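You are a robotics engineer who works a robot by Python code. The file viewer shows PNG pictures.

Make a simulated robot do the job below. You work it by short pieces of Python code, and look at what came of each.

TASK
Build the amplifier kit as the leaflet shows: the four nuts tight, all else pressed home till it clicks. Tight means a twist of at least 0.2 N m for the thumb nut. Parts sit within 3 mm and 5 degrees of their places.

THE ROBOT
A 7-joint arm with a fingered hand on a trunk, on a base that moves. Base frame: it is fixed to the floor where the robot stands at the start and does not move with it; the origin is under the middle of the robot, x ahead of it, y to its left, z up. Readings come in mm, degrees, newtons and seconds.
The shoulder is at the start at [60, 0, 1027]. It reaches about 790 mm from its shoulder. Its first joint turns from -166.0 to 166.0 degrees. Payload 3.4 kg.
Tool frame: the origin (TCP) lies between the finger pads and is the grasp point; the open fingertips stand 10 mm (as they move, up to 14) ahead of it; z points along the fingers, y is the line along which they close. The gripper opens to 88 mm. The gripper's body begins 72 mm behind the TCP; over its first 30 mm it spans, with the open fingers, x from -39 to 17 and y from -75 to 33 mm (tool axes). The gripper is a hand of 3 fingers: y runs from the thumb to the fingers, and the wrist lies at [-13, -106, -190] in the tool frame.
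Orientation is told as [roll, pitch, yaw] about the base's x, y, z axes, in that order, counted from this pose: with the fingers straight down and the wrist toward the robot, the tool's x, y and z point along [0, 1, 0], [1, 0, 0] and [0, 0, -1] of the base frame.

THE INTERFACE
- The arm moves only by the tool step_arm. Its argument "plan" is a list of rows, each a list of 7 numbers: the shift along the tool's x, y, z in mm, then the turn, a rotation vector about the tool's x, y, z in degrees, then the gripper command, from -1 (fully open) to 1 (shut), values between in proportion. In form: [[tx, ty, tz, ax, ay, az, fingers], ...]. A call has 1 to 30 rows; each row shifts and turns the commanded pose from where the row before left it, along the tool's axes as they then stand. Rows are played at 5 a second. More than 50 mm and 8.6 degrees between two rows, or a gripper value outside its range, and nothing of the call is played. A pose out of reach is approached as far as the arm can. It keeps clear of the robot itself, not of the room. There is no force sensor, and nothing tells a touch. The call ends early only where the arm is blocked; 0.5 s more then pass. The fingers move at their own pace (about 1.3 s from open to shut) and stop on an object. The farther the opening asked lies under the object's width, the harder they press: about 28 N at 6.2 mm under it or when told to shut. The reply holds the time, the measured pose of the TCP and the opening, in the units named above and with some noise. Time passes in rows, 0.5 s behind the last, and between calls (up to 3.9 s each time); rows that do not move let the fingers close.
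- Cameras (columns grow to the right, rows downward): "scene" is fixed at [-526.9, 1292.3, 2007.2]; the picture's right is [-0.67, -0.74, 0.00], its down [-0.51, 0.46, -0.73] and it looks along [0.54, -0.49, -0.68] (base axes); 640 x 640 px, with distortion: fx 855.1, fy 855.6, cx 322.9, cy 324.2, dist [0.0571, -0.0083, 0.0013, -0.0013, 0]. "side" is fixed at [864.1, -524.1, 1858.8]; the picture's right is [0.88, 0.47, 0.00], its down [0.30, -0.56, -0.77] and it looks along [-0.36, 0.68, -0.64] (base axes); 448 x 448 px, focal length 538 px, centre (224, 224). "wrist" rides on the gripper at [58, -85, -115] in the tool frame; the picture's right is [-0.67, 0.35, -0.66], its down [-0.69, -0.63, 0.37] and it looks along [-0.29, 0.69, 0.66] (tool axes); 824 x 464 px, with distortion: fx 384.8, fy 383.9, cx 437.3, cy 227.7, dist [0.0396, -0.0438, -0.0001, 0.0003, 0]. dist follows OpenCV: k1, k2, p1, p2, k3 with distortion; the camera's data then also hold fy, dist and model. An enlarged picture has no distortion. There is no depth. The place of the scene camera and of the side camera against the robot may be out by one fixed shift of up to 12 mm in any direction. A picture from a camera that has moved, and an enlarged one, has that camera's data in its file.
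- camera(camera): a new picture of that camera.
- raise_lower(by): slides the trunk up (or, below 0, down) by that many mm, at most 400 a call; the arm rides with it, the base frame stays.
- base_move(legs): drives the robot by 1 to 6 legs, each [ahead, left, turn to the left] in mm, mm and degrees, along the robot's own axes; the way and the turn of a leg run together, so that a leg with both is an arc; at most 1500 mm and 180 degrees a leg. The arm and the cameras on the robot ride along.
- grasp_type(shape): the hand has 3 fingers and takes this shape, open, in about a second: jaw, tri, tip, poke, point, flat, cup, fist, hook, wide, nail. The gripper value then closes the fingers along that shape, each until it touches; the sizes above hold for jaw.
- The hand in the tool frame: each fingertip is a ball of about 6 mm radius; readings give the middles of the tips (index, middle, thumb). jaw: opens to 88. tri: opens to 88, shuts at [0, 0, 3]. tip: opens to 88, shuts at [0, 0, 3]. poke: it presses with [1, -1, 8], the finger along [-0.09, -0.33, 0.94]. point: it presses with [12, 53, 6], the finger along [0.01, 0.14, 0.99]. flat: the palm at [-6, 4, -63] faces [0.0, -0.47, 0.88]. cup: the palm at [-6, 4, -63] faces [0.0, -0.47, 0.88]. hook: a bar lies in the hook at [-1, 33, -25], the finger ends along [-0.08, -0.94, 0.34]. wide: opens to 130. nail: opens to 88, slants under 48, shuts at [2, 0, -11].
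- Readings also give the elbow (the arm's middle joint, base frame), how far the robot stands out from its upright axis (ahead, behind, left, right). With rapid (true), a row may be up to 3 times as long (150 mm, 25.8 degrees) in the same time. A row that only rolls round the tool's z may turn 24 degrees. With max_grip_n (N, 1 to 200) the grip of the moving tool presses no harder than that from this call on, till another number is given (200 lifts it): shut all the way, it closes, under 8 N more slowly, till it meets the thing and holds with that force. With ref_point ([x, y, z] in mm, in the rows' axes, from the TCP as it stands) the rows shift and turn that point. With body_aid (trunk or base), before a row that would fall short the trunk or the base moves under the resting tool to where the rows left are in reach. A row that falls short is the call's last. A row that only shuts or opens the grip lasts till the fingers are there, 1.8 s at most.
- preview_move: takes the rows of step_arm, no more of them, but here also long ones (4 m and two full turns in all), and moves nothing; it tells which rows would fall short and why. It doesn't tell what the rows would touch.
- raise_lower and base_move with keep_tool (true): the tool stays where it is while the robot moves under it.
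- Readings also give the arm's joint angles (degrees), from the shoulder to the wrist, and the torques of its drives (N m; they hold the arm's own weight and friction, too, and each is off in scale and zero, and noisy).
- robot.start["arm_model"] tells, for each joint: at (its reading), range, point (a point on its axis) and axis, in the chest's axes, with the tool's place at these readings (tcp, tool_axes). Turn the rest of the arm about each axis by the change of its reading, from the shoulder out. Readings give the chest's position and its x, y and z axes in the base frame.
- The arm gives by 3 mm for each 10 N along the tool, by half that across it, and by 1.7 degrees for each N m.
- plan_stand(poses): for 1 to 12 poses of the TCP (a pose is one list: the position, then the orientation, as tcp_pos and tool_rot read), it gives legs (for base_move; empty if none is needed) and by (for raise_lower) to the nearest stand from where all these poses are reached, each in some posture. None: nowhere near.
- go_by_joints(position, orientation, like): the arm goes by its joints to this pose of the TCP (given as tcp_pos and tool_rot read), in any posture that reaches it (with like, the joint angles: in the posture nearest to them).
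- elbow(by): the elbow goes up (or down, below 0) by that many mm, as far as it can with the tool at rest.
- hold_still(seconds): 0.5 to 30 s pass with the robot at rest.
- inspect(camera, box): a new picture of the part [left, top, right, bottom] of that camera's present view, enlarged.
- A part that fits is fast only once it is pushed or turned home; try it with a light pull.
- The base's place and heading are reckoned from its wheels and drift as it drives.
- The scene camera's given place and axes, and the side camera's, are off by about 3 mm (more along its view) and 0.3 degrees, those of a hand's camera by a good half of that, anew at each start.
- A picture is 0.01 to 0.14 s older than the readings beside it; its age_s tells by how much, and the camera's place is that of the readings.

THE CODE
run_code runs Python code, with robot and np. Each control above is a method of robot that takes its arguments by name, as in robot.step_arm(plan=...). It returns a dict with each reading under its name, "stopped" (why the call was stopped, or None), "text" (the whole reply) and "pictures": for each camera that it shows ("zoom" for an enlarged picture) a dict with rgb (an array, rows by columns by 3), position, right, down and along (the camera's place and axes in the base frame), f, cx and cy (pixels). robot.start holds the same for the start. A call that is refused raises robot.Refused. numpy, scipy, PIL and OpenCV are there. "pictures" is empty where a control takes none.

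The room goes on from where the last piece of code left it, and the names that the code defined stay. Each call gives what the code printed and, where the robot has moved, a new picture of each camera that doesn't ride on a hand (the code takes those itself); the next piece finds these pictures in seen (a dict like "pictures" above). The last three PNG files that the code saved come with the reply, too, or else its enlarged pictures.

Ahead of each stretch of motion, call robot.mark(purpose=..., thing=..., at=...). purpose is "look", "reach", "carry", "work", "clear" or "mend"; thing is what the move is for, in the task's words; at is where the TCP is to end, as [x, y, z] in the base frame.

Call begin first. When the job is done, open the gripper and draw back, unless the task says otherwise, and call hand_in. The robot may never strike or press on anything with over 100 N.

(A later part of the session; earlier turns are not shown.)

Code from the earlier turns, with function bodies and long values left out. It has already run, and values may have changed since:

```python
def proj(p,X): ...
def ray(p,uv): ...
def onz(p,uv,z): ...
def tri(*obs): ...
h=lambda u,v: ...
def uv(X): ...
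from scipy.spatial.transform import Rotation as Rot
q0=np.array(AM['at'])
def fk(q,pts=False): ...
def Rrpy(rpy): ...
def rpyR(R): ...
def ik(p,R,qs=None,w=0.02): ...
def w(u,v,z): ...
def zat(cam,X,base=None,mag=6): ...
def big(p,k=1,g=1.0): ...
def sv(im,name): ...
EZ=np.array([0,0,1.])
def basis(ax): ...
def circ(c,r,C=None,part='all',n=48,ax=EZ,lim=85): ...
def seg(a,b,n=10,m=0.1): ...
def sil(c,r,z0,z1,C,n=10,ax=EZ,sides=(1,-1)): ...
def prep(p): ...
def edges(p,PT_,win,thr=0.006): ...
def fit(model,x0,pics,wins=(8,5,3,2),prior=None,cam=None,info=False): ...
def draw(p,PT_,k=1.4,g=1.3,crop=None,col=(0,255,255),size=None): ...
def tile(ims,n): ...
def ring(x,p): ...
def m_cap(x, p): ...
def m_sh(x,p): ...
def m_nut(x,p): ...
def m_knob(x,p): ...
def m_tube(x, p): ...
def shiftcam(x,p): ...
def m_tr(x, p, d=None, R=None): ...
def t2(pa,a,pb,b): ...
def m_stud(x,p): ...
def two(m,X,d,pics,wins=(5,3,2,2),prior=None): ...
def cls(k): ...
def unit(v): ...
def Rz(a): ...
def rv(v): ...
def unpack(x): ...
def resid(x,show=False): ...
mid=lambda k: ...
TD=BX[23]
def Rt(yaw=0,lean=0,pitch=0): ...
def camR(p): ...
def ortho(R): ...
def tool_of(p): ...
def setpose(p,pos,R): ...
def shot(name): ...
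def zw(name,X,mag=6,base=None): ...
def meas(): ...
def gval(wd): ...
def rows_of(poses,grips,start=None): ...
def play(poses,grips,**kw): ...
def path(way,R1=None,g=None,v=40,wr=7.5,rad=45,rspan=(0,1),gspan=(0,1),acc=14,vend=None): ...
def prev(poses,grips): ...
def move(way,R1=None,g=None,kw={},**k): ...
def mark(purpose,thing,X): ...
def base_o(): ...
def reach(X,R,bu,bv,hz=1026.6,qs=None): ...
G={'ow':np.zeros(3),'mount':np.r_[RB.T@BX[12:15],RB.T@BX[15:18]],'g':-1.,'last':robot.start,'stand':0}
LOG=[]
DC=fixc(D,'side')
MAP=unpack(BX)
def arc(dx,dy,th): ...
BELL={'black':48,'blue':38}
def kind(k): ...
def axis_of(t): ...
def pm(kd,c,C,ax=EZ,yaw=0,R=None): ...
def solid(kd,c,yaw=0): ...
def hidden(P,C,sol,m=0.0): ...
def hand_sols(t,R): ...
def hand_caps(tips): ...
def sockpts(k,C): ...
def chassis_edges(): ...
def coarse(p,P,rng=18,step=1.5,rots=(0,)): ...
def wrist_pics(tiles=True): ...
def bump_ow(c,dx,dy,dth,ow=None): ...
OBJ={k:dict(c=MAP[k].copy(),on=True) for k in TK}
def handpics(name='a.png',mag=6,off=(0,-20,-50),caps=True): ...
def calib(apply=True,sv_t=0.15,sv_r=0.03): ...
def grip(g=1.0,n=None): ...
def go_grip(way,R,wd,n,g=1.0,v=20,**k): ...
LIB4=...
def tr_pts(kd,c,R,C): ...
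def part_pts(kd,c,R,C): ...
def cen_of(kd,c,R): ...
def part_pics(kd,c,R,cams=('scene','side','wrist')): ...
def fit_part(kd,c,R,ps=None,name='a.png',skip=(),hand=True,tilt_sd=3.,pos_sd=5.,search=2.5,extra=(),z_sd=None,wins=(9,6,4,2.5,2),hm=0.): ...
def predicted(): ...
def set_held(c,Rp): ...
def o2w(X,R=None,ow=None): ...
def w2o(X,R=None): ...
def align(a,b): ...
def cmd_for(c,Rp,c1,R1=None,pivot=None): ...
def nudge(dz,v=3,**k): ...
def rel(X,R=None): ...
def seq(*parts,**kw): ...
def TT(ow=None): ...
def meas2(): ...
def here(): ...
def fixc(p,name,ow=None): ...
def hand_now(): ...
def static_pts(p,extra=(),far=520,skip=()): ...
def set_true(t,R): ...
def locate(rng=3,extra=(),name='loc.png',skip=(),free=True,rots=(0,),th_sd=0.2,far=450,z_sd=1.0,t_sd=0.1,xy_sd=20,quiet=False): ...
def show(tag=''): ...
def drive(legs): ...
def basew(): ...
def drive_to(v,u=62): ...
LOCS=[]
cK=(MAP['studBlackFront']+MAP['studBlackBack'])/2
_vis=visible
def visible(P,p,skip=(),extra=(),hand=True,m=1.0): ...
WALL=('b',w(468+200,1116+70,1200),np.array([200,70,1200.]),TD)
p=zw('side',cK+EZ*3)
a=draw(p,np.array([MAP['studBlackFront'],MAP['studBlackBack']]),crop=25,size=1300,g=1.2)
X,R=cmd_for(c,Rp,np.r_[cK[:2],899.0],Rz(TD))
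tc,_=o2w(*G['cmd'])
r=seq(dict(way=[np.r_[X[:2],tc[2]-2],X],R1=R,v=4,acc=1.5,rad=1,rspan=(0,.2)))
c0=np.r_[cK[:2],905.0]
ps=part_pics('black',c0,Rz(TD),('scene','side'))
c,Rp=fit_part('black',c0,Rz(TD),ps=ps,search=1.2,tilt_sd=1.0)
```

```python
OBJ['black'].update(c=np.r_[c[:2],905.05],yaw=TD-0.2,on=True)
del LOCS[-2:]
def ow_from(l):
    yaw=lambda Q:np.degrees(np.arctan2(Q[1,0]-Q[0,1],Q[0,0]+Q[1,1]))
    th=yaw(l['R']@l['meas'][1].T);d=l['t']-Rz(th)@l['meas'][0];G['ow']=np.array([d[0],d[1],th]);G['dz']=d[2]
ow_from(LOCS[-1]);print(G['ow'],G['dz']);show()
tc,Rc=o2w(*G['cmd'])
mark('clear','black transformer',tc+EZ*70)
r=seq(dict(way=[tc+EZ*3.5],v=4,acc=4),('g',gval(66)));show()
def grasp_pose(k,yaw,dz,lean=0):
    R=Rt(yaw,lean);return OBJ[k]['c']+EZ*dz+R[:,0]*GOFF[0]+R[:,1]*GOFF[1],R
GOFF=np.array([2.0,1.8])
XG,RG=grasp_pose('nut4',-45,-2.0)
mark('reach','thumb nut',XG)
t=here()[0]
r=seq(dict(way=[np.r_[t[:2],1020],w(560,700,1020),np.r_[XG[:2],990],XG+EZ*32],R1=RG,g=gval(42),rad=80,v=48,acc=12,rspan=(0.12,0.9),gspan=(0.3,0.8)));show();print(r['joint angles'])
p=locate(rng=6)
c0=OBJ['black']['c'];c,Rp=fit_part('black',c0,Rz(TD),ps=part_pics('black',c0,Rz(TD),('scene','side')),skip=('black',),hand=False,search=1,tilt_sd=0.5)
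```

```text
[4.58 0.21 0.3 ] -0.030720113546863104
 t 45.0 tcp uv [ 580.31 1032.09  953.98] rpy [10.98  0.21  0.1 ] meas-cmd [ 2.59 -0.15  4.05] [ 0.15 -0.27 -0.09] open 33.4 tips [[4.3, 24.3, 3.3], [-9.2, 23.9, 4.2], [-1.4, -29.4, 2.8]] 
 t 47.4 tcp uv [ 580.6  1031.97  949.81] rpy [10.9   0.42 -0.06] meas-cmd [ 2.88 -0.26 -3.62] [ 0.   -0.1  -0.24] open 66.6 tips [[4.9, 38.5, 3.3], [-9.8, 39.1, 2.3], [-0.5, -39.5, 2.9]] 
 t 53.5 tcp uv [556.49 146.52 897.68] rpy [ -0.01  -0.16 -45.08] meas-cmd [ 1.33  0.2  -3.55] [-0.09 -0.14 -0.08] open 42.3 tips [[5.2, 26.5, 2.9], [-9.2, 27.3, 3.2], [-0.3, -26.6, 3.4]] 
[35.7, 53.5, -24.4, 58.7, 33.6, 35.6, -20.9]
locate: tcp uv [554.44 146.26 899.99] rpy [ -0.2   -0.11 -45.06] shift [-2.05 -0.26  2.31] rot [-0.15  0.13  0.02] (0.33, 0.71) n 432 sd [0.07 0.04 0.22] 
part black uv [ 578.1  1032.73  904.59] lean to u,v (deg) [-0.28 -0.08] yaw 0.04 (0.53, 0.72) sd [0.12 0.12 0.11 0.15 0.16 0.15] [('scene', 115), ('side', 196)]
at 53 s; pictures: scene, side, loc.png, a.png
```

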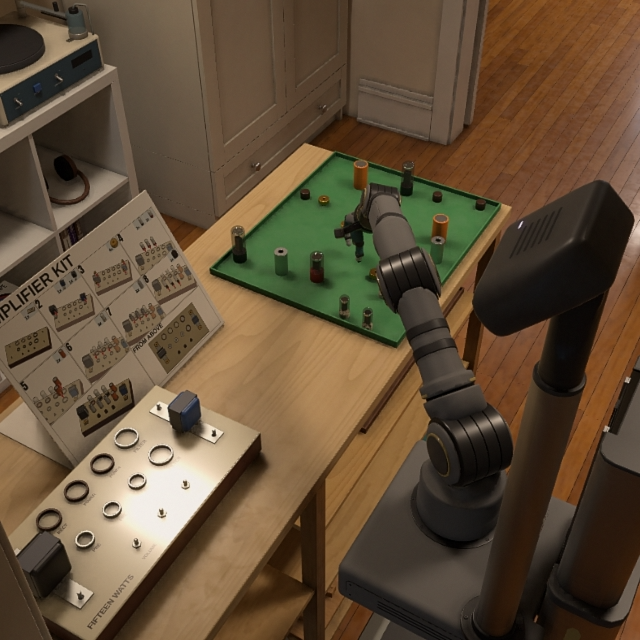

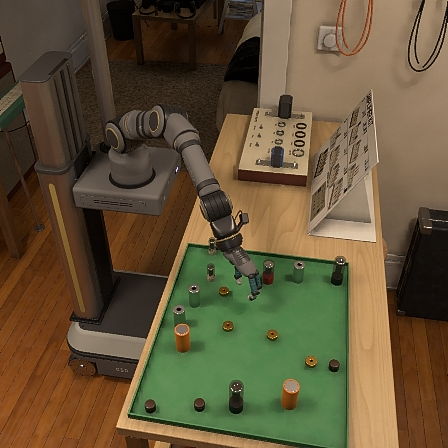

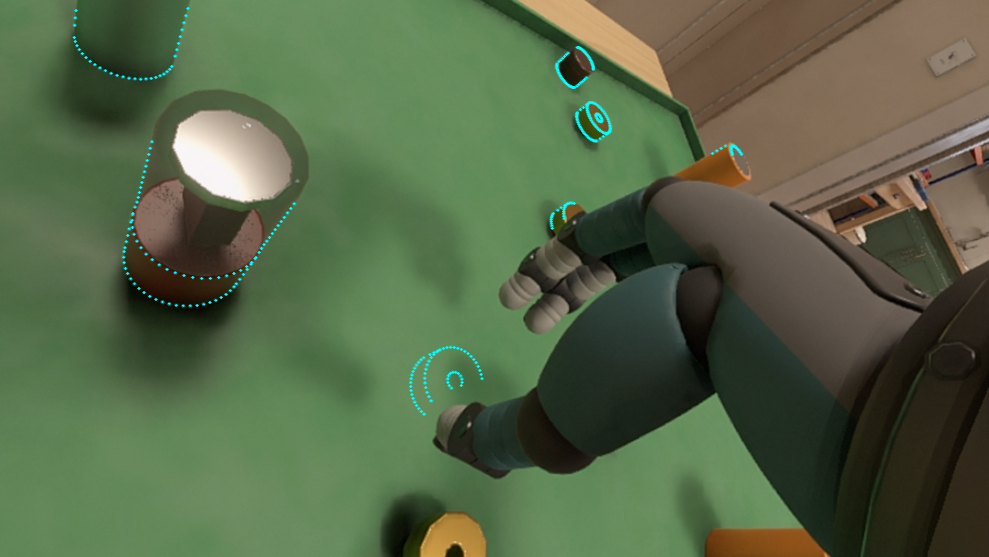

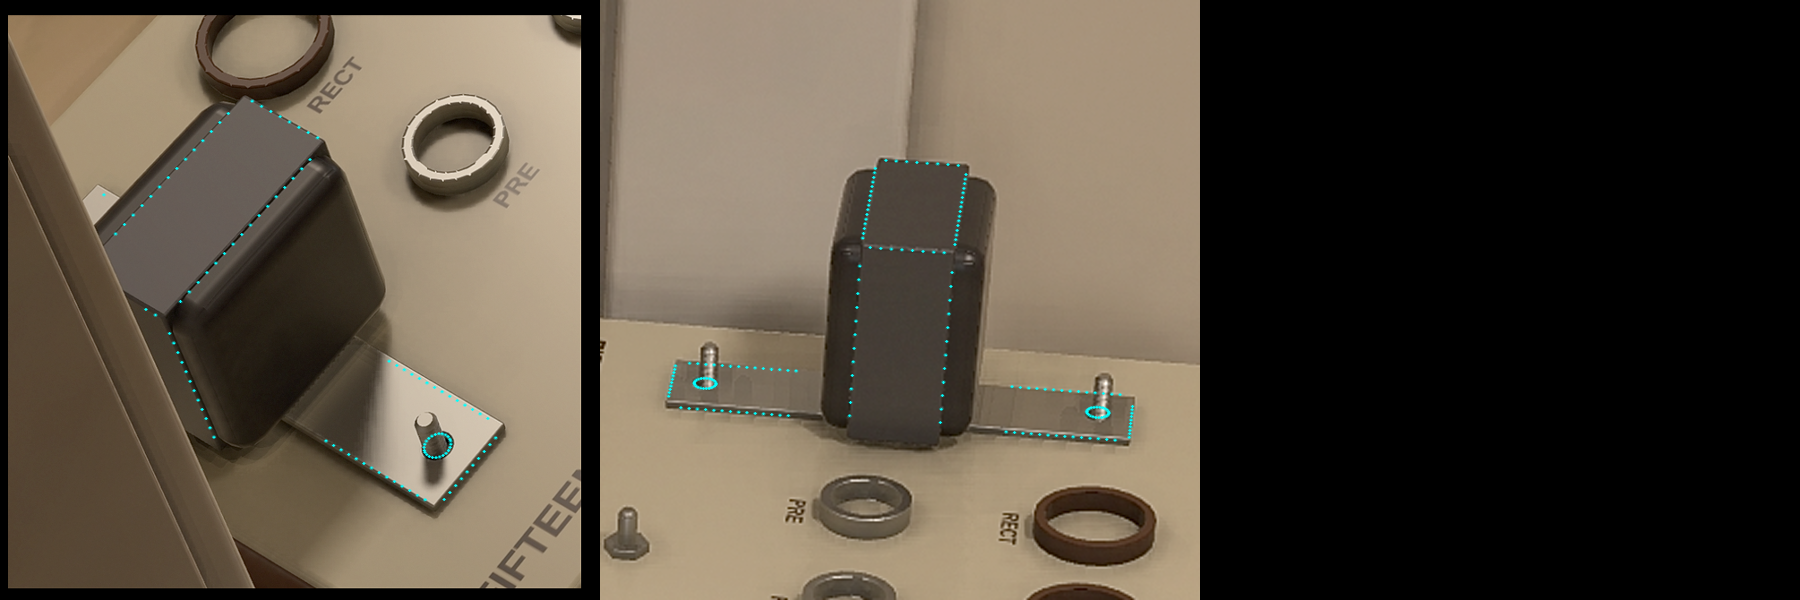

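```python
X=onz(DC,(223.5,289.5),871.2);print(uv(X))
OBJ['nut4']['c']=X
c,Rp=fit_part('nut',X,np.eye(3),skip=('nut4',),tilt_sd=0.3,search=2);OBJ['nut4']['c']=np.r_[c[:2],871.23]
def survey(keys=None,name=None,cams=('scene','side')):
    ims=[];bad=[]
    for k,o in OBJ.items():
        if not o['on'] or (keys and k not in keys) or k in BELL: continue
        kd=kind(k);ps=part_pics(kd,o['c'],np.eye(3),cams);sc=[]
        for p in ps:
            P=pm(kd,o['c'],p['position']);P=P[visible(P,p,(k,))]
            if len(P)<8: sc.append(-1);continue
            e,n,wt=edges(p,P,3,thr=0.012);r=abs(((proj(p,P[:,:3])-e)*n).sum(1));sc.append(round(float(((r<1.2)&(wt>0)).mean()),2));ims.append(draw(p,P,crop=15,size=150))
        bad.append((k,sc))
    print(bad)
    if name: sv(tile(ims,10),name)
survey(name='b.png')
print(LOG[-2][0]['text']);print(LOG[-1][0]['text'])
```

```text
[496.38 161.13 871.2 ]
part nut uv [498.02 158.63 871.21] lean to u,v (deg) [-0.97 -0.39] yaw -18.57 (0.34, 0.79) sd [0.06 0.06 0.07 0.26 0.28 0.  ] [('scene', 87), ('side', 94), ('wrist', 46)]
[('capA', [0.96, 0.96]), ('capB', [0.8, 0.99]), ('sh1', [0.98, 0.98]), ('sh2', [0.2, 0.97]), ('sh3', [0.91, 0.94]), ('nut1', [0.96, 0.98]), ('nut2', [-1, 0.98]), ('nut3', [0.0, 0.99]), ('nut4', [0.69, 0.99]), ('knob1', [1.0, 1.0]), ('knob2', [1.0, 1.0]), ('knob3', [1.0, 1.0]), ('pwA', [0.96, 1.0]), ('pwB', [0.95, 0.98]), ('red', [0.99, 0.96]), ('t1', [0.93, -1]), ('t2', [0.67, 0.97]), ('t3', [0.51, 0.89])]
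time: 47.4
tcp_pos: [223.1, 1162.1, 950.6]
tool_rot: [10.9, 0.4, 18.2]
gripper_width: 66.6
shape: jaw
fingertips: [[4.9, 38.5, 3.3], [-9.8, 39.1, 2.3], [-0.5, -39.5, 2.9]]
joint angles: [-48.8, 44.2, -3.8, 62.3, -24.8, 43.2, 64.2]
joint torques: [-0.08, -13.13, -0.87, -4.43, -0.18, -0.33, 0.02]
elbow: [4.4, 805.0, 1191.7]
joints allow a turn about the tool's z of: [30.0, -100.0]
trunk travel left (down, up): [-501.0, 89.0]
robot x, y, heading: [-132.1, 599.7, 18.3]
stands out: [578.0, 279.0, 475.0, 260.0]
chest position: [-136.6, 600.6, 1028.2]
chest axes: [[0.9503, 0.3112, 0.0002], [-0.3112, 0.9503, -0.0013], [-0.0006, 0.0012, 1.0]]
time: 53.5
tcp_pos: [477.9, 313.2, 897.5]
tool_rot: [0.0, -0.2, -26.9]
gripper_width: 42.3
shape: jaw
fingertips: [[5.2, 26.5, 2.9], [-9.2, 27.3, 3.2], [-0.3, -26.6, 3.4]]
joint angles: [35.7, 53.5, -24.4, 58.7, 33.6, 35.6, -20.9]
joint torques: [-0.58, -14.74, -1.85, -3.75, 0.06, -0.53, 0.04]
elbow: [133.3, 535.1, 1154.0]
joints allow a turn about the tool's z of: [60.0, -40.0]
trunk travel left (down, up): [-501.0, 89.0]
robot x, y, heading: [-132.1, 599.7, 18.3]
stands out: [537.0, 279.0, 265.0, 513.0]
chest position: [-135.4, 598.0, 1025.9]
chest axes: [[0.9503, 0.3112, 0.0001], [-0.3112, 0.9503, 0.0002], [-0.0001, -0.0002, 1.0]]
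at 53 s; pictures: a.png, b.png
```

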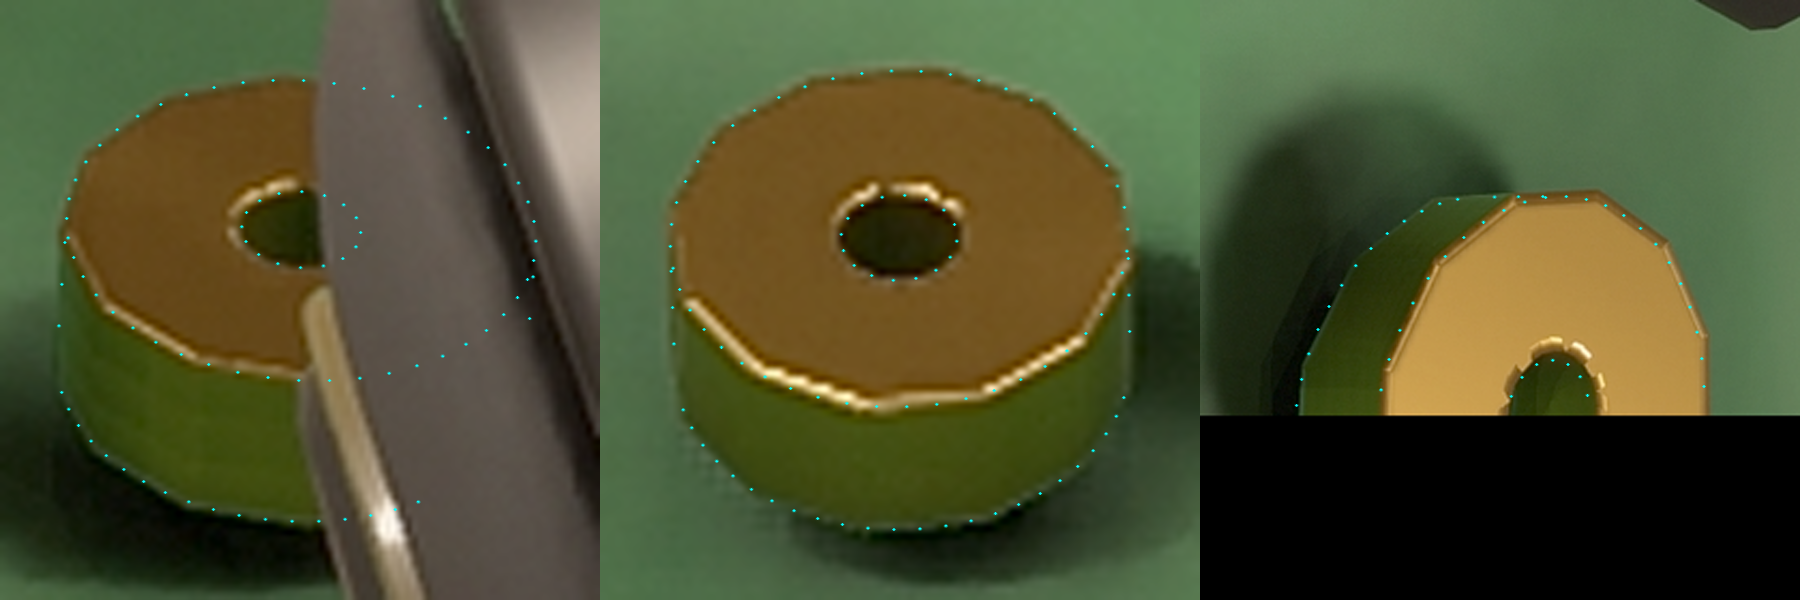

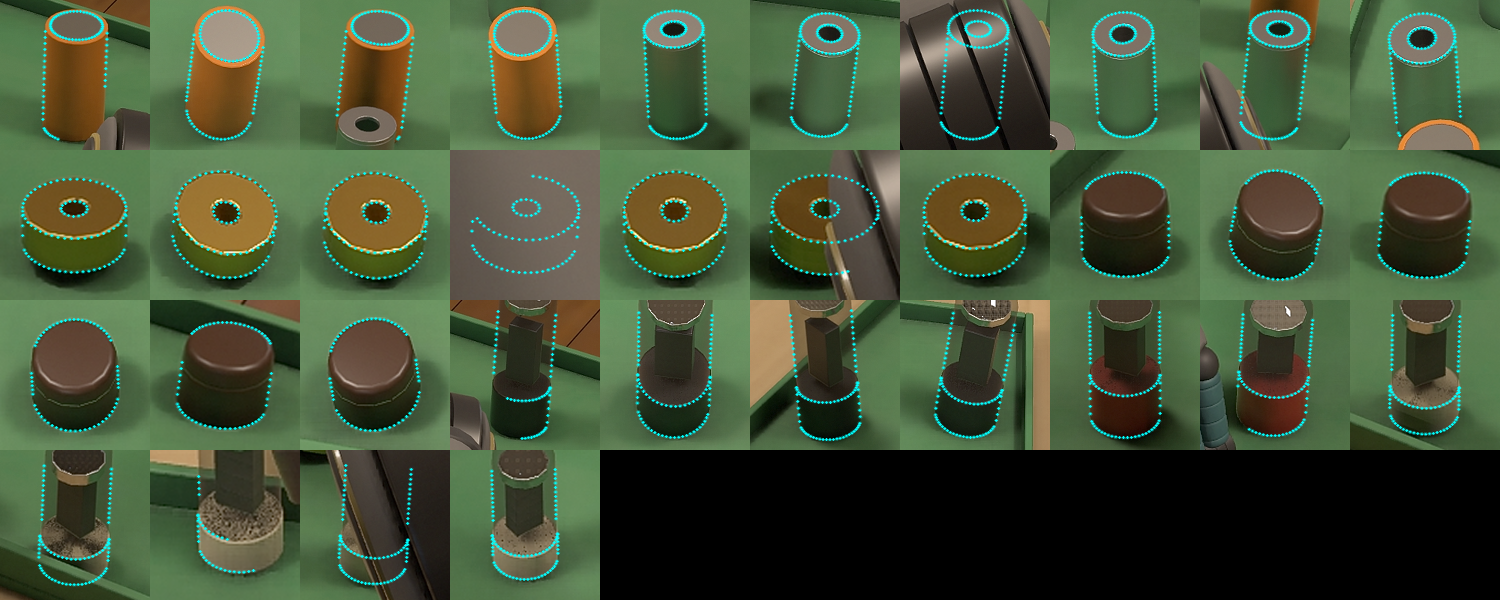

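```python
for r,m,cm,ow in LOG:
    tm=(m[0]+np.array(r['tcp_pos']))/2
    print(r['time'],'cmd z',round(cm[0][2],1),'d',uv(tm-cm[0]),'tq',r['joint torques'][1],r['joint torques'][3],r['joint torques'][5],'chest',r['chest position'][2],r['trunk travel left (down, up)'])
```

```text
2.7 cmd z 1127.8 d [-0.88  0.34  0.14] tq -1.82 -4.08 -0.48 chest 1027.3 [-500.0, 90.0]
6.0 cmd z 944.0 d [-0.09 -1.57  0.12] tq -14.28 -3.79 -0.21 chest 1026.9 [-500.0, 90.0]
9.0 cmd z 893.2 d [ 1.75 -1.35 -0.8 ] tq -13.88 -4.22 -0.24 chest 1026.9 [-500.0, 90.0]
15.7 cmd z 961.2 d [ 0.8  -0.87 -2.15] tq -17.41 -5.32 -0.93 chest 1027.1 [-500.0, 90.0]
17.0 cmd z 957.1 d [ 1.44 -1.27 -0.43] tq -16.66 -5.58 -0.69 chest 1027.1 [-500.0, 90.0]
18.2 cmd z 954.3 d [ 2.18 -1.21 -1.01] tq -17.6 -5.28 -0.72 chest 1027.1 [-500.0, 90.0]
19.9 cmd z 935.4 d [ 0.55 -0.02  3.19] tq -12.61 -3.11 0.67 chest 1027.3 [-500.0, 90.0]
20.8 cmd z 931.4 d [ 0.18 -0.27  6.04] tq -9.29 -2.01 0.33 chest 1026.6 [-500.0, 90.0]
22.2 cmd z 940.8 d [ 1.27 -0.35 -1.2 ] tq -17.04 -5.53 -0.55 chest 1026.4 [-500.0, 90.0]
24.3 cmd z 938.0 d [ 1.3  -0.85  0.12] tq -13.86 -3.91 -0.29 chest 1026.5 [-500.0, 90.0]
29.4 cmd z 955.2 d [ 0.83  0.8  -0.6 ] tq -14.19 -3.95 -0.31 chest 1027.4 [-500.0, 90.0]
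31.9 cmd z 908.1 d [ 2.94 -0.35 -0.3 ] tq -14.89 -4.07 -0.26 chest 1027.4 [-500.0, 90.0]
34.8 cmd z 1019.1 d [ 2.23 -0.19 -1.68] tq -13.24 -7.73 -1.08 chest 1027.4 [-500.0, 90.0]
37.2 cmd z 1019.6 d [ 2.18  0.1  -1.41] tq -13.87 -7.43 -1.14 chest 1027.3 [-501.0, 89.0]
42.4 cmd z 976.8 d [ 4.04 -0.08 -1.84] tq -21.59 -7.85 -1.74 chest 1027.0 [-501.0, 89.0]
43.1 cmd z 971.7 d [ 4.88 -0.4  -2.22] tq -21.54 -7.73 -1.75 chest 1027.0 [-501.0, 89.0]
45.0 cmd z 950.0 d [ 2.59 -0.15  4.05] tq -11.38 -2.94 0.05 chest 1028.5 [-501.0, 89.0]
47.4 cmd z 953.5 d [ 2.88 -0.26 -3.62] tq -13.13 -4.43 -0.33 chest 1028.2 [-501.0, 89.0]
53.5 cmd z 901.3 d [ 1.33  0.2  -3.55] tq -14.74 -3.75 -0.53 chest 1025.9 [-501.0, 89.0]
at 53 s; pictures: none, as the robot has not moved
```

```python
_loc=locate
def locate(*a,free=True,**k):
    if free:
        tm,Rm=meas2();c,Rc=G['cmd']
        if G.get('sync')!=G['last']['time']:
            G['cmd']=(tm,Rot.from_rotvec(0.3*Rot.from_matrix(Rm@Rc.T).as_rotvec()).as_matrix()@Rc);G['sync']=G['last']['time']
    return _loc(*a,free=free,**k)
ow_from(LOCS[-1])
p=locate(name=None)
XG,RG=grasp_pose('nut4',-12,-2.0)
mark('reach','thumb nut',XG)
r=seq(dict(way=[XG+EZ*28,XG],R1=RG,g=gval(40),rad=22,v=16,acc=6,rspan=(0,0.7)),('w',1),('g',1.0),max_grip_n=20);show()
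c=OBJ['nut4']['c'].copy();OBJ['nut4']['on']=False
p=locate(extra=[solid('nut',c)],free=False)
c,Rp=fit_part('nut',c,np.eye(3),search=1.5,tilt_sd=1);set_held(c,Rp);print(G['held'][0])
HP=handpics('b.png',off=(0,0,-25),caps=False)
```

```text
locate: tcp uv [554.38 146.3  899.86] rpy [ -0.16  -0.14 -45.08] shift [-0.06  0.04 -0.13] rot [-0.12  0.08 -0.02] (0.36, 0.84) n 441 sd [0.05 0.04 0.08] 
 t 57.2 tcp uv [500.22 160.58 870.72] rpy [ -0.03  -0.33 -12.2 ] meas-cmd [0.03 0.37 1.49] [ 0.01 -0.33 -0.2 ] open 16.2 tips [[5.2, 11.8, 2.6], [-9.5, 14.8, 4.9], [1.2, -14.2, 1.4]] 
locate: tcp uv [500.1  161.39 869.96] rpy [  0.    -0.14 -12.3 ] shift [-0.12  0.82 -0.76] rot [ 0.01  0.19 -0.1 ] (0.41, 0.8) n 300 sd [0.05 0.03 0.13] ('true-cmd', array([-0.09,  1.18,  0.73]))
part nut uv [498.67 157.74 871.34] lean to u,v (deg) [-0.57 -1.86] yaw -18.57 (0.25, 0.88) sd [0.14 0.08 0.09 0.52 0.87 0.  ] [('scene', 27), ('side', 53), ('wrist', 15)]
[-3.88 -0.62 -1.37]
at 57 s; pictures: scene, side, loc.png, a.png, b.png
```

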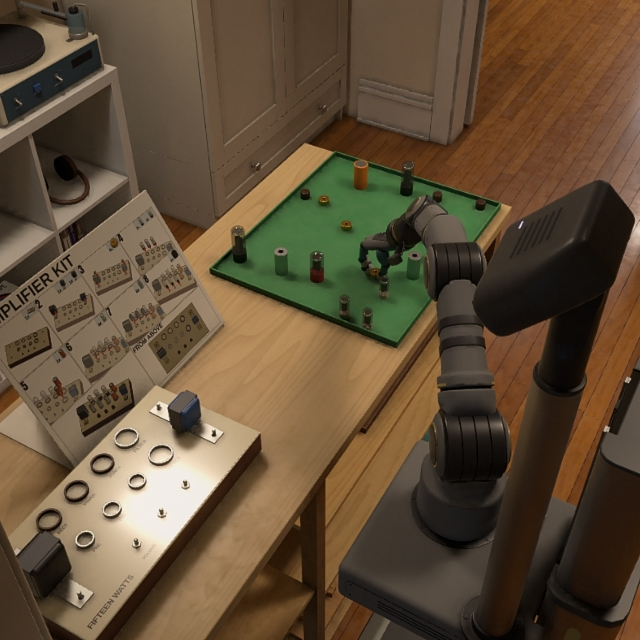

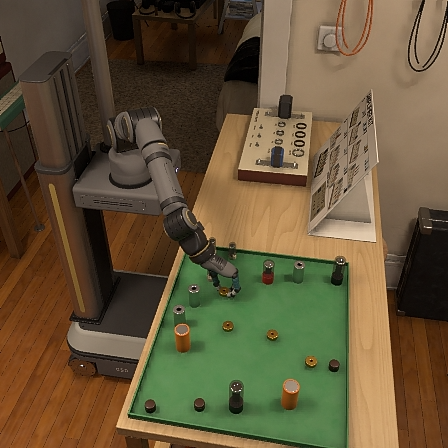

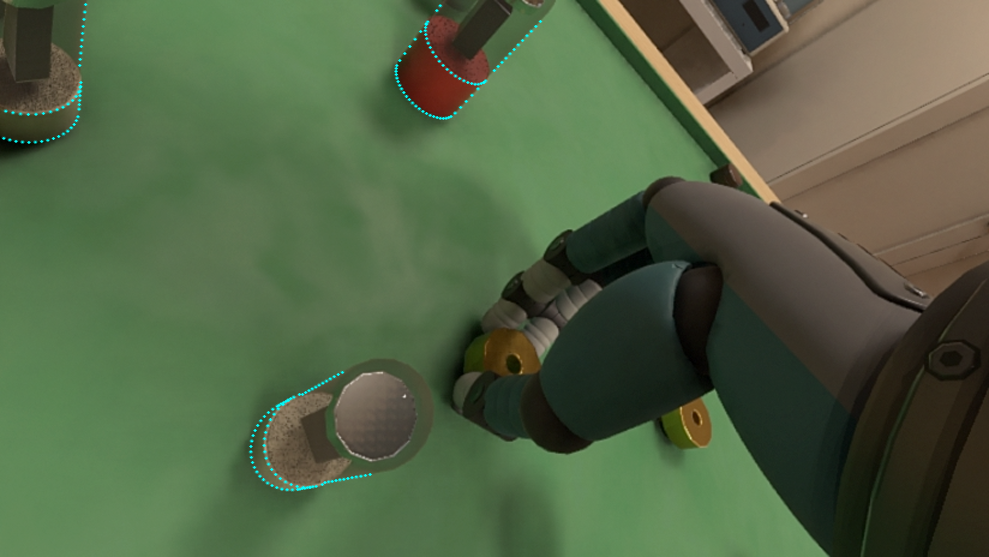

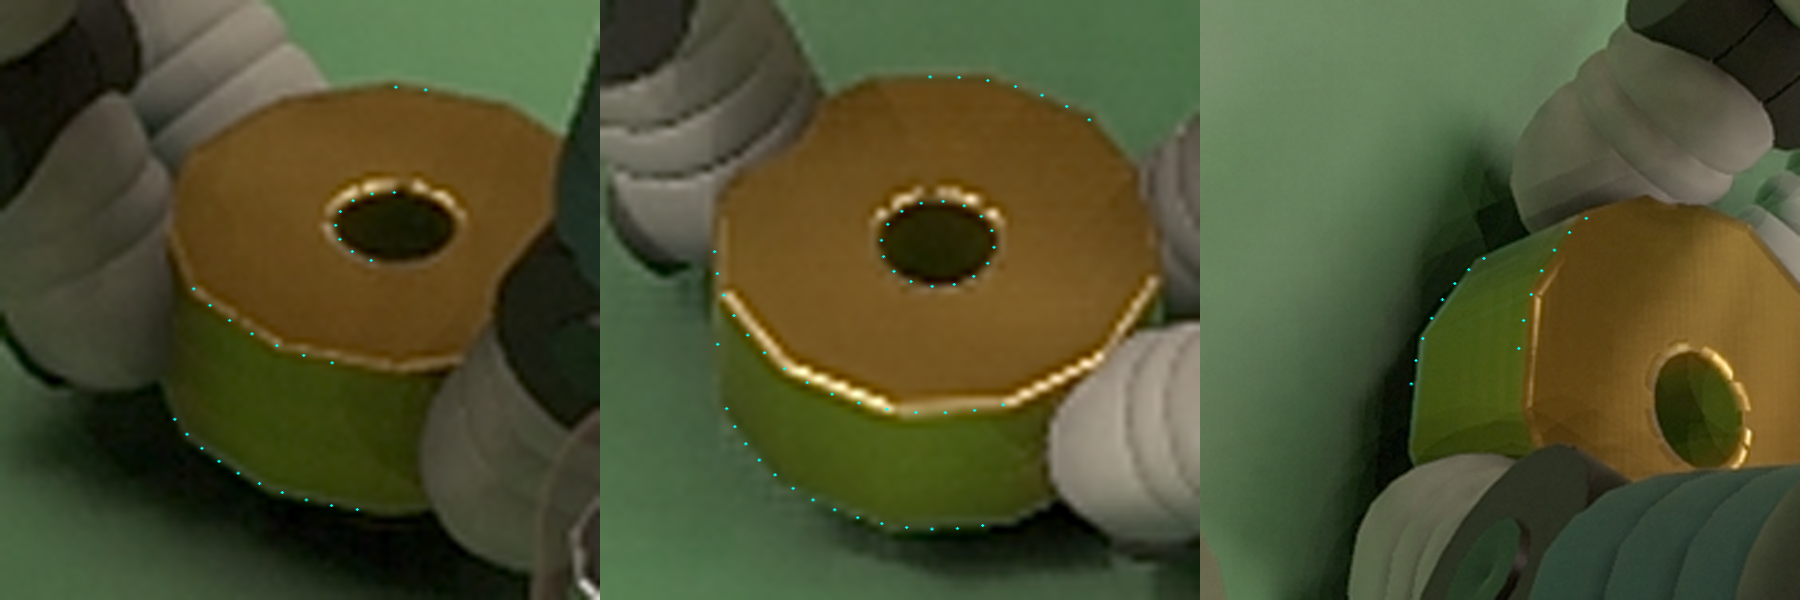

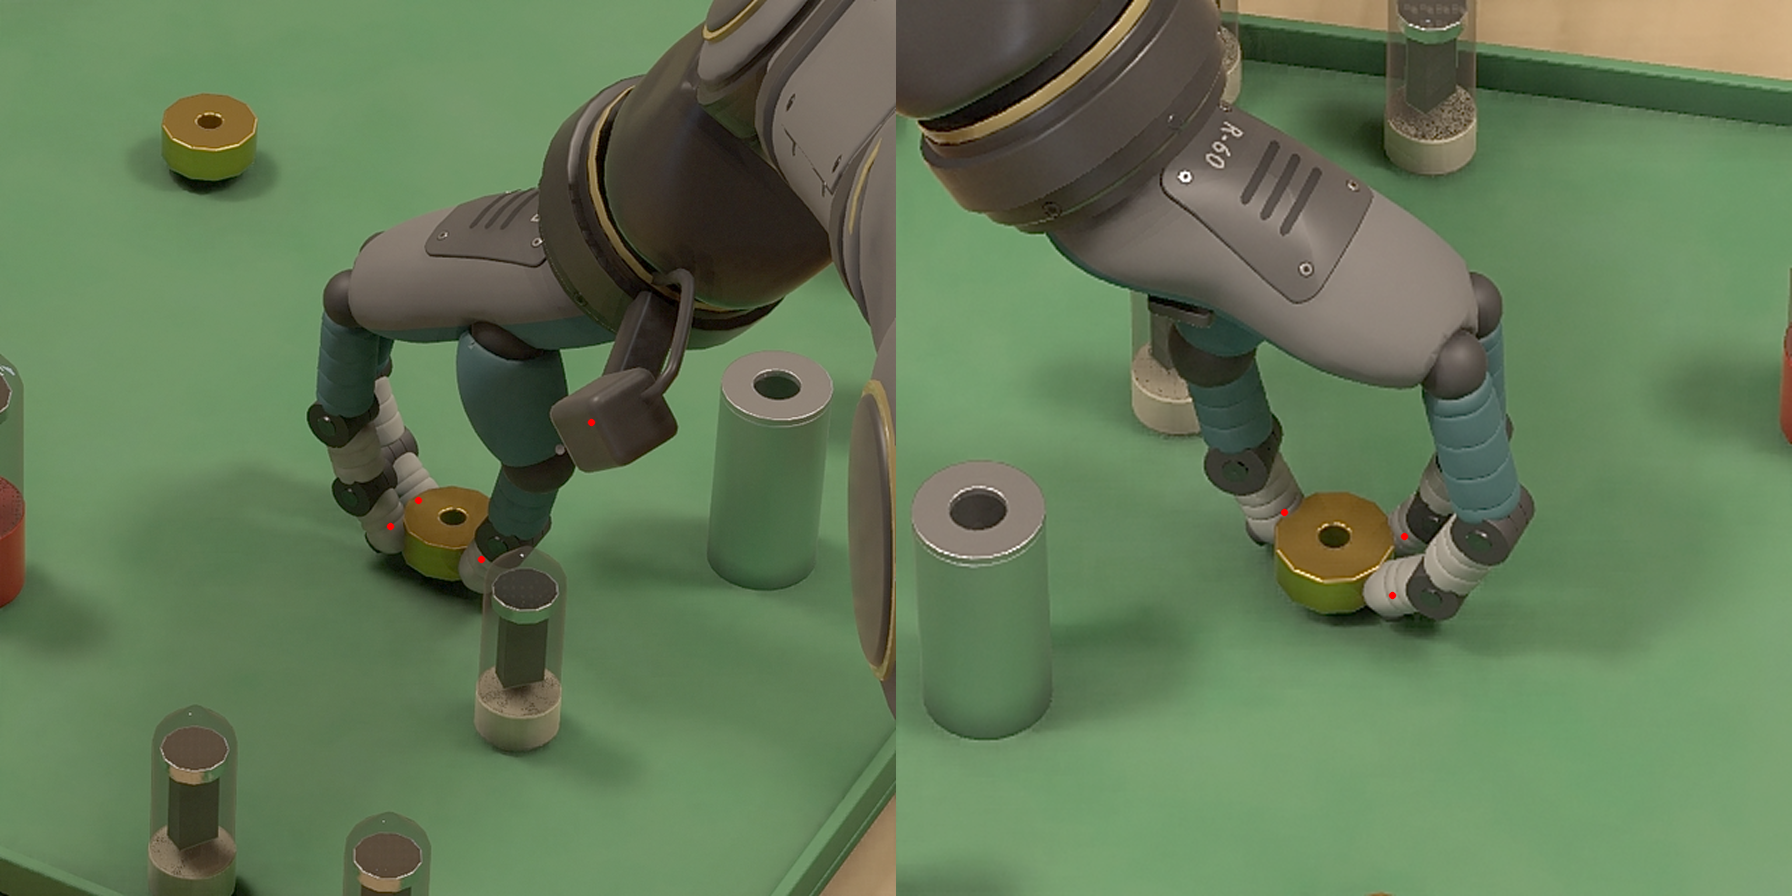

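```python
t,R=here()
def onx(p,px,x):
    o=R.T@(p['position']-t);d=R.T@ray(p,px);return o+d*(x-o[0])/d[0]
for n,px,x in [('iPIP',(325,426),14),('iDIP',(348,497),12),('iMCP',(340,290),9),('tMCP',(535,468),3),('tIP',(497,545),8),('tbase',(505,340),5)]: print(n,onx(HP[0],(px[0]/1.4,px[1]/1.4),x))
for n,px,x in [('mPIP',(1482,541),-18),('mDIP',(1433,600),-16),('mMCP',(1456,365),-13),('tIP',(1231,469),-7),('tMCP',(1212,345),2),('ttip',(1272,520),0),('mtip',(1388,592),-10)]: print(n,onx(HP[1],((px[0]-896)/2,px[1]/2),x))
print(tri((HP[0],(535/1.4,468/1.4)),(HP[1],((1212-896)/2,345/2))), R.T@(tri((HP[0],(535/1.4,468/1.4)),(HP[1],((1212-896)/2,345/2)))[0]-t))
b=basew();print(b)
for nm in ('studBlueBack','studBlueFront'):
    qs=np.array(G['last']['joint angles'])
    for yaw in (0,30,60,90,110,130,150,180,-30,-60,-90,-110,-130):
        if yaw in(0,-30): qs=q0.copy()
        qs,e=reach(MAP[nm]+EZ*3,Rt(yaw),b[0],b[1],qs=qs);print(nm,yaw,np.round(qs),round(e,1))
```

```text
iPIP [ 14.    27.2  -26.69]
iDIP [12.   20.54 -6.28]
iMCP [  9.    28.18 -65.96]
tMCP [  3.   -30.2  -37.91]
tIP [  8.   -23.82 -12.94]
tbase [  5.   -20.18 -73.53]
mPIP [-18.    37.87 -29.04]
mDIP [-16.    26.47  -4.81]
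mMCP [-13.    29.8  -72.45]
tIP [ -7.   -22.81 -16.53]
tMCP [  2.   -30.48 -42.16]
ttip [ -0.   -16.52   3.38]
mtip [-10.    14.03   3.68]
(array([390.82, 313.29, 909.39]), [0.1, 0.1]) [  4.52 -31.46 -39.5 ]
[ 62.85 608.97  -0.13]
studBlueBack 0 [-25.  24. -16. 100.  -2.  21.  14.] 0.0
studBlueBack 30 [  9.  27.  17.  96.  19.  26. -42.] 0.0
studBlueBack 60 [ 20.  38.  28.  82.  21.  46. -73.] 0.0
studBlueBack 90 [ 17.  52.  30.  59.  14.  72. -92.] 0.0
studBlueBack 110 [   9.   65.   30.   34.    9.   94. -104.] 0.0
studBlueBack 130 [   2.   75.   28.   14.    5.  110. -118.] 15.2
studBlueBack 150 [  -1.   74.   26.   14.    0.  115. -136.] 31.5
studBlueBack 180 [  -8.   68.    8.   24.   -0.  115. -167.] 44.7
studBlueBack -30 [-43.  32. -32.  93. -19.  35.  62.] 0.0
studBlueBack -60 [-46.  43. -37.  77. -14.  59.  86.] 0.0
studBlueBack -90 [-38.  58. -37.  51.  -5.  87. 105.] 0.0
studBlueBack -110 [-25.  75. -34.  14.   1. 113. 119.] 2.2
studBlueBack -130 [-23.  72. -25.  19.   0. 115. 138.] 22.4
studBlueFront 0 [-16.   2.  -0. 128. -35.  16.  46.] 0.1
studBlueFront 30 [  4.   5.  10. 126.  42.  21. -60.] 0.1
studBlueFront 60 [ 12.  13.  12. 115.  46.  42. -93.] 0.0
studBlueFront 90 [  13.   24.   14.  101.   36.   62. -109.] 0.0
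studBlueFront 110 [  12.   31.   16.   90.   28.   75. -119.] 0.0
studBlueFront 130 [   9.   38.   17.   80.   20.   86. -129.] 0.0
studBlueFront 150 [   6.   43.   19.   71.   11.   96. -140.] 0.0
studBlueFront 180 [  -0.   48.   20.   64.   -4.  106. -161.] 0.0
studBlueFront -30 [-25.   7.  -1. 122. -51.  39.  92.] 0.0
studBlueFront -60 [-30.  17.  -1. 109. -43.  61. 112.] 0.0
studBlueFront -90 [-30.  28.  -3.  94. -31.  79. 129.] 0.0
studBlueFront -110 [-29.  34.  -5.  83. -23.  90. 140.] 0.0
studBlueFront -130 [-26.  40.  -7.  74. -13.  99. 152.] 0.0
at 57 s; pictures: none, as the robot has not moved
```

```python
def hand_caps(tips):
    o=[([-5,-15,-88],[-10,-60,-120],26),([-3,12,-78],[-5,-20,-90],19),([-10,-60,-120],[-13,-106,-190],42)]
    for tp,kx in zip(tips[:2],(8,-14)):
        y=tp[1];dip=np.array([tp[0]*.8+kx*.2,15+0.72*y,-7-0.05*y]);pip=np.array([(tp[0]+kx)/2,26+0.5*y,-28-0.1*y]);o+=[(tp,dip,6.8),(dip,pip,7.5),(pip,[kx,29,-70],9)]
    tp=tips[2];ip=np.array([1,-12+0.72*tp[1],-14]);mid_=np.array([4,-26+0.35*tp[1],-40]);o+=[(tp+[0,-1.5,0],ip,7.8),(ip,mid_,8.8),(mid_+[0,3,-12],[5,-22,-72],15)]
    return o
SB=MAP['studBlueBack'];RP=Rt(90)
XP=SB+EZ*20-RP@G['held'][0]
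mark('carry','thumb nut',XP-EZ*10)
t=here()[0]
r=seq(dict(way=[np.r_[t[:2],985],w(620,560,1000),np.r_[XP[:2],995],XP],R1=RP,rad=60,v=42,acc=8,rspan=(0.12,0.88)));show();print(r['joint angles'],r.get("joints allow a turn about the tool's z of"))
c,Rp=predicted();p=locate(rng=5,extra=[solid('nut',c)])
c,Rp=fit_part('nut',*predicted(),search=1.5,tilt_sd=2);set_held(c,Rp);print(G['held'][0],uv(SB))
HP=handpics('b.png',off=(0,0,-15),caps=False)
```

```text
t 62.6 tcp uv [634.82 704.49 937.45] rpy [-0.36  0.08 89.67] meas-cmd [2.75 0.89 1.5 ] [ 0.04 -0.37 -0.33] open 15.1 tips [[5.4, 11.1, 3.0], [-9.0, 14.1, 4.1], [0.1, -14.5, 1.4]] 
[13.2, 49.7, 23.2, 57.6, 20.3, 74.1, -93.4] [190.0, -20.0]
locate: tcp uv [637.02 705.49 937.42] rpy [-0.64  0.16 89.66] shift [ 2.19  1.   -0.03] rot [ 0.01 -0.28 -0.01] (0.5, 0.75) n 1194 sd [0.03 0.07 0.1 ] 
part nut uv [642.2  705.25 938.7 ] lean to u,v (deg) [4.45 1.22] yaw 83.44 (0.41, 0.74) sd [0.08 0.12 0.12 0.71 0.62 0.  ] [('scene', 44), ('side', 36), ('wrist', 34)]
[-5.2  -0.21 -1.23] [635.96 702.96 917.32]
at 63 s; pictures: scene, side, loc.png, a.png, b.png
```

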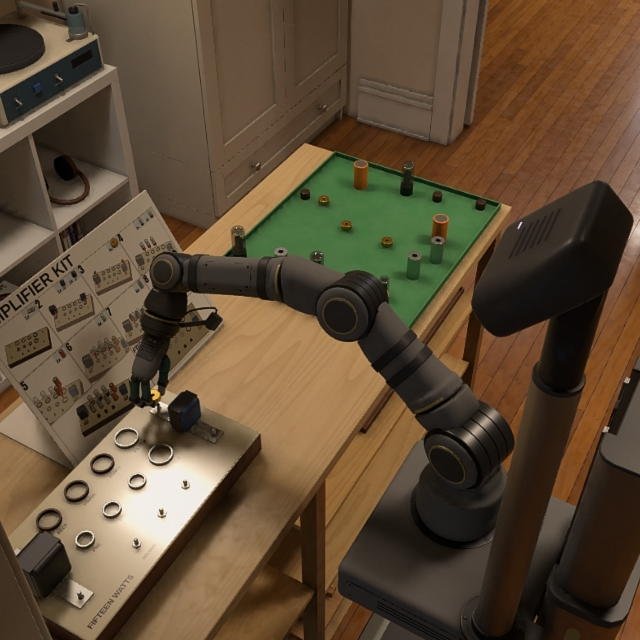

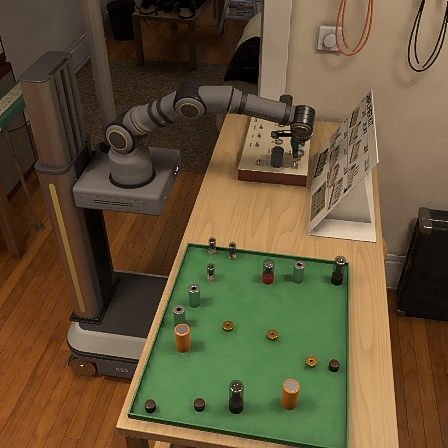

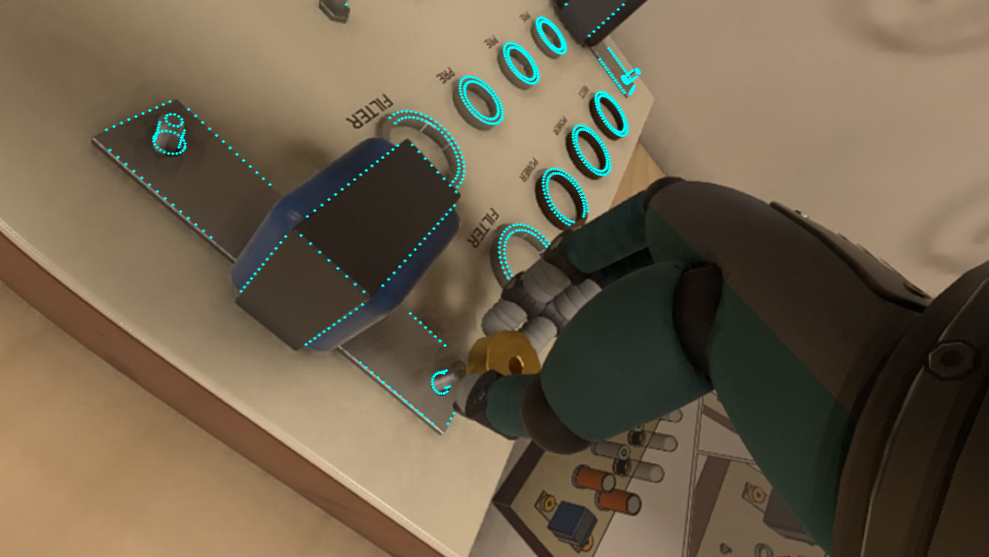

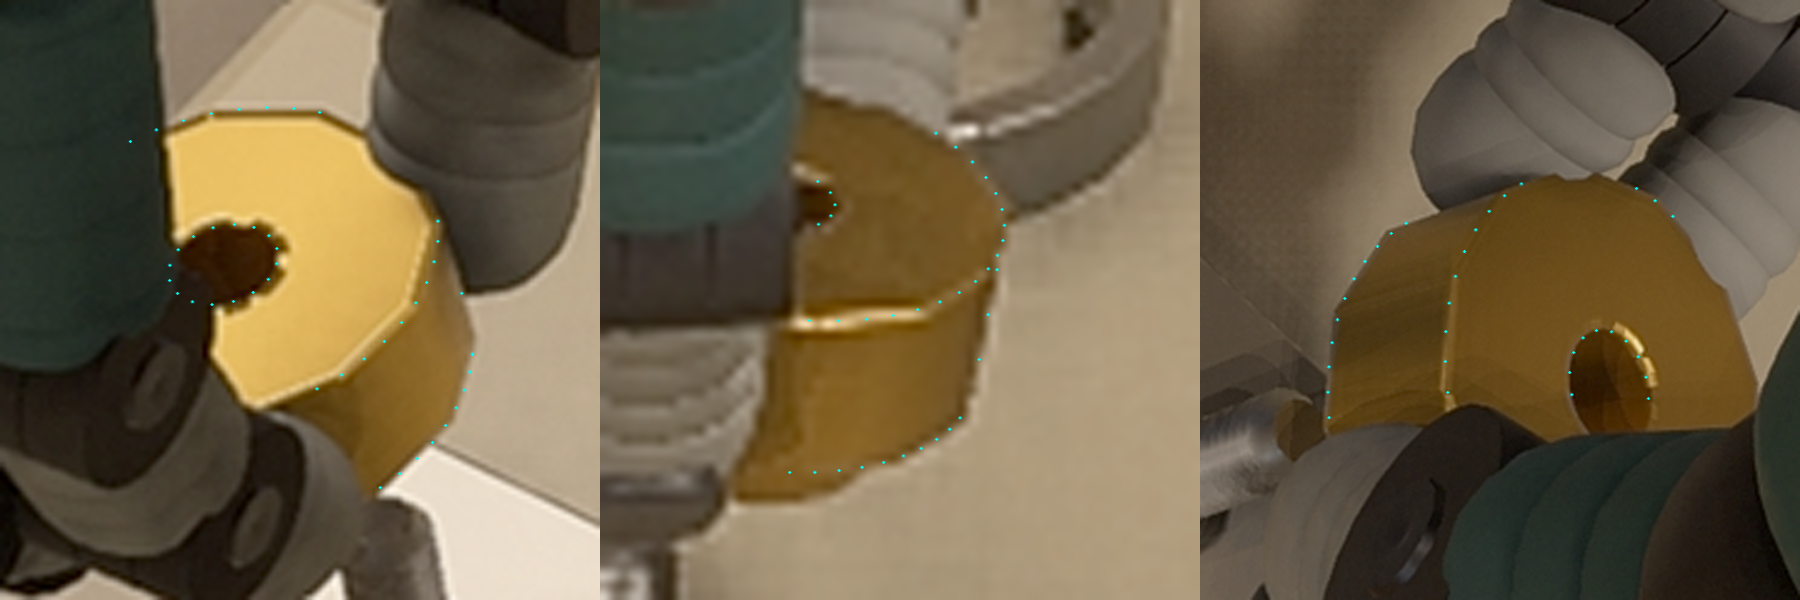

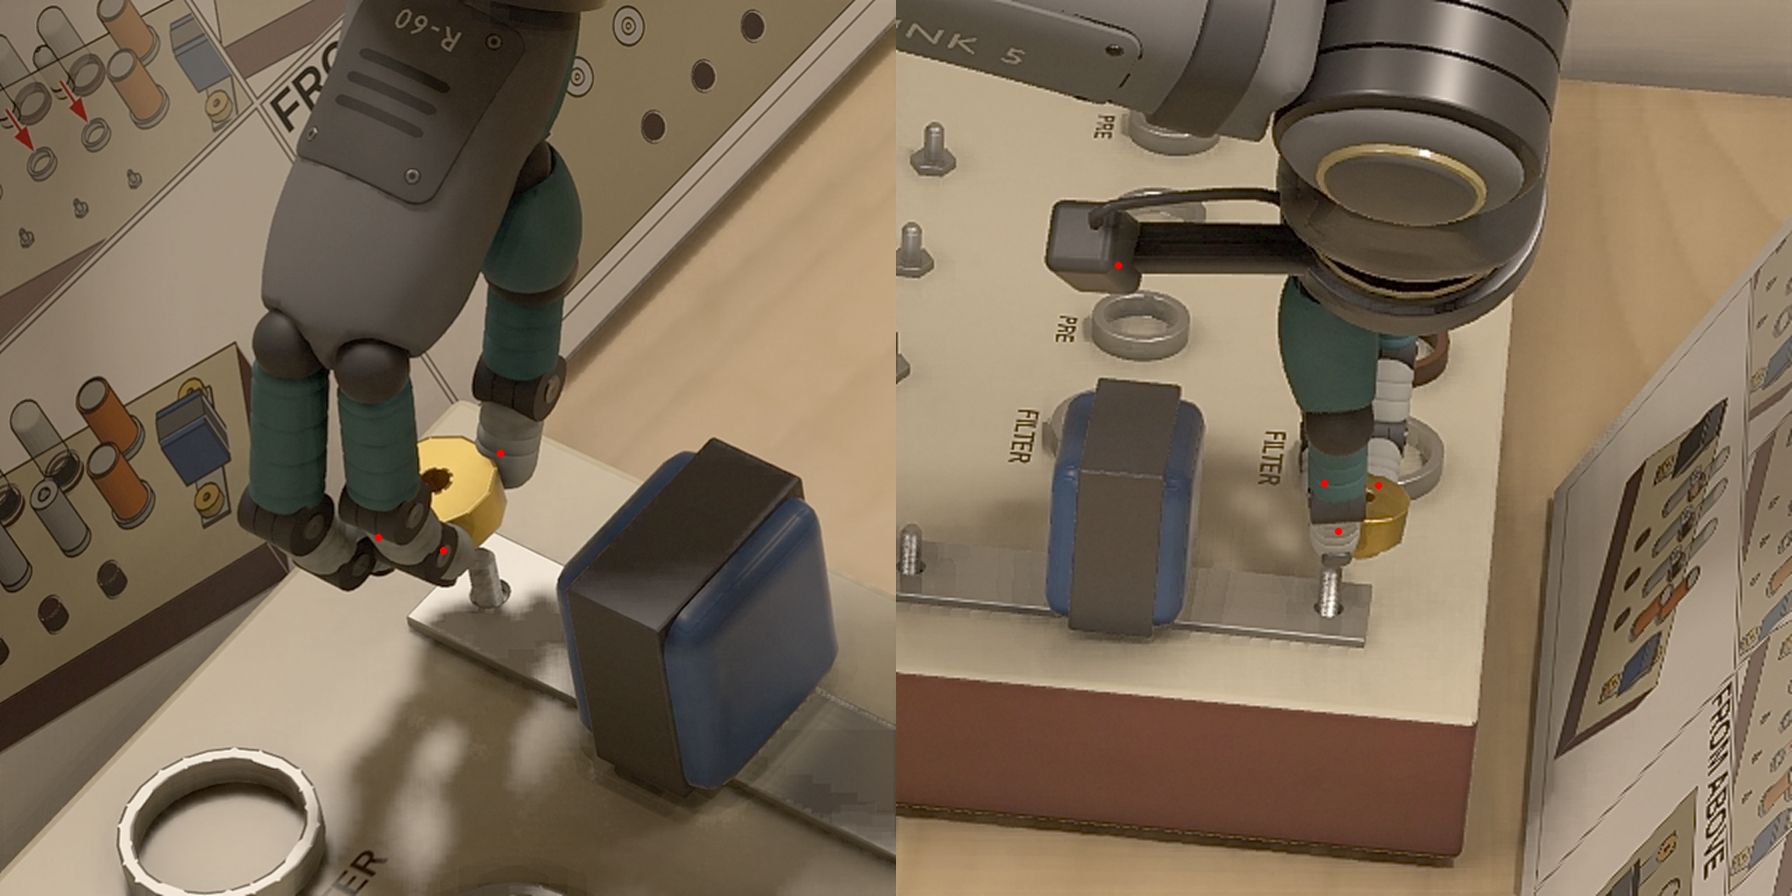

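```python
NUT=[12.9,9.9,3.2,0.35]
def nut_pts(c,R,C):
    r,hh,rh,bv=NUT;a=np.radians(np.arange(13)*30);l=R.T@(C-c);o=[]
    Vx=lambda i,rr,z:c+R@np.array([rr*np.cos(a[i]),rr*np.sin(a[i]),z])
    nn=a[:12]+np.radians(15);fr=(np.cos(nn)*l[0]+np.sin(nn)*l[1])>r*0.966
    for i in range(12):
        if fr[i]: o+=[seg(Vx(i,r-bv*.3,-hh+bv*.3),Vx(i+1,r-bv*.3,-hh+bv*.3),5,0.15),seg(Vx(i,r-bv*.5,-bv*.5),Vx(i+1,r-bv*.5,-bv*.5),2,0.3)]
        else: o.append(seg(Vx(i,r-bv*.3,-bv*.3),Vx(i+1,r-bv*.3,-bv*.3),5,0.15))
        if fr[i]!=fr[i-1]: o.append(seg(Vx(i,r,-hh),Vx(i,r,0),7,0.12))
    o+=[circ(c-R[:,2]*0.2,rh+0.1,C,'front',n=20,ax=R[:,2]),circ(c-R[:,2]*0.45,rh,C,'back',n=12,ax=R[:,2])]
    return np.vstack(o)
def part_pts(kd,c,R,C): return tr_pts(kd,c,R,C) if kd in BELL else nut_pts(c,R,C) if kd=='nut' else pm(kd,c,C,R[:,2])
src=LIB4[LIB4.index('def fit_part'):LIB4.index('def predicted')].replace("3. if kd in BELL else 1e-3","3. if kd in BELL else 10. if kd=='nut' else 1e-3")
src=src.replace("    for x0 in starts:\n","    if kd=='nut' and yaws: starts=[np.r_[s[:5],y] for s in starts for y in(-10,0,10)]\n    for x0 in starts:\n").replace("hm=0.)","hm=0.,yaws=True)")
src=src.replace("Q=rv(x[3:6]);return X0+Q@(c-X0)+x[:3],Q@R","Q=rv([x[3],x[4],0])@rv(R[:,2]*x[5]);return X0+Q@(c-X0)+x[:3],Q@R")
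src=src.replace("return cc,RR\n","G['fitst']=st;return cc,RR\n") if False else src
src=src[:src.rindex("    return cc,RR")]+"    G['fitst']=st;return cc,RR\n"
exec(src);FITSRC=src
for k in('nut3','nut2'):
    cc,RR=fit_part('nut',OBJ[k]['c'],np.eye(3),ps=part_pics('nut',OBJ[k]['c'],np.eye(3),('side',)),search=0,name=None,skip=(k,),z_sd=0.01,tilt_sd=5)
c,Rp=fit_part('nut',c,Rp,search=0.8,tilt_sd=5,hm=-1.5);set_held(c,Rp);print(G['held'][0],np.degrees(G['held'][1][:,2]))
```

```text
part nut uv [525.61  50.55 871.23] lean to u,v (deg) [ 0.07 -2.08] yaw -24.08 (0.39, 0.94) sd [0.12 0.12 0.01 0.94 1.27 3.04] [('side', 102)]
part nut uv [630.85  41.83 871.23] lean to u,v (deg) [-0.4 -2.1] yaw -23.94 (0.34, 0.96) sd [0.11 0.11 0.01 0.88 1.24 2.74] [('side', 102)]
part nut uv [642.09 705.32 938.85] lean to u,v (deg) [4.12 1.57] yaw 70.37 (0.49, 0.73) sd [0.06 0.08 0.09 0.65 0.55 1.88] [('scene', 57), ('side', 57), ('wrist', 48)]
[-5.09 -0.14 -1.37] [ -4.75   1.44 -57.08]
at 63 s; pictures: a.png
```

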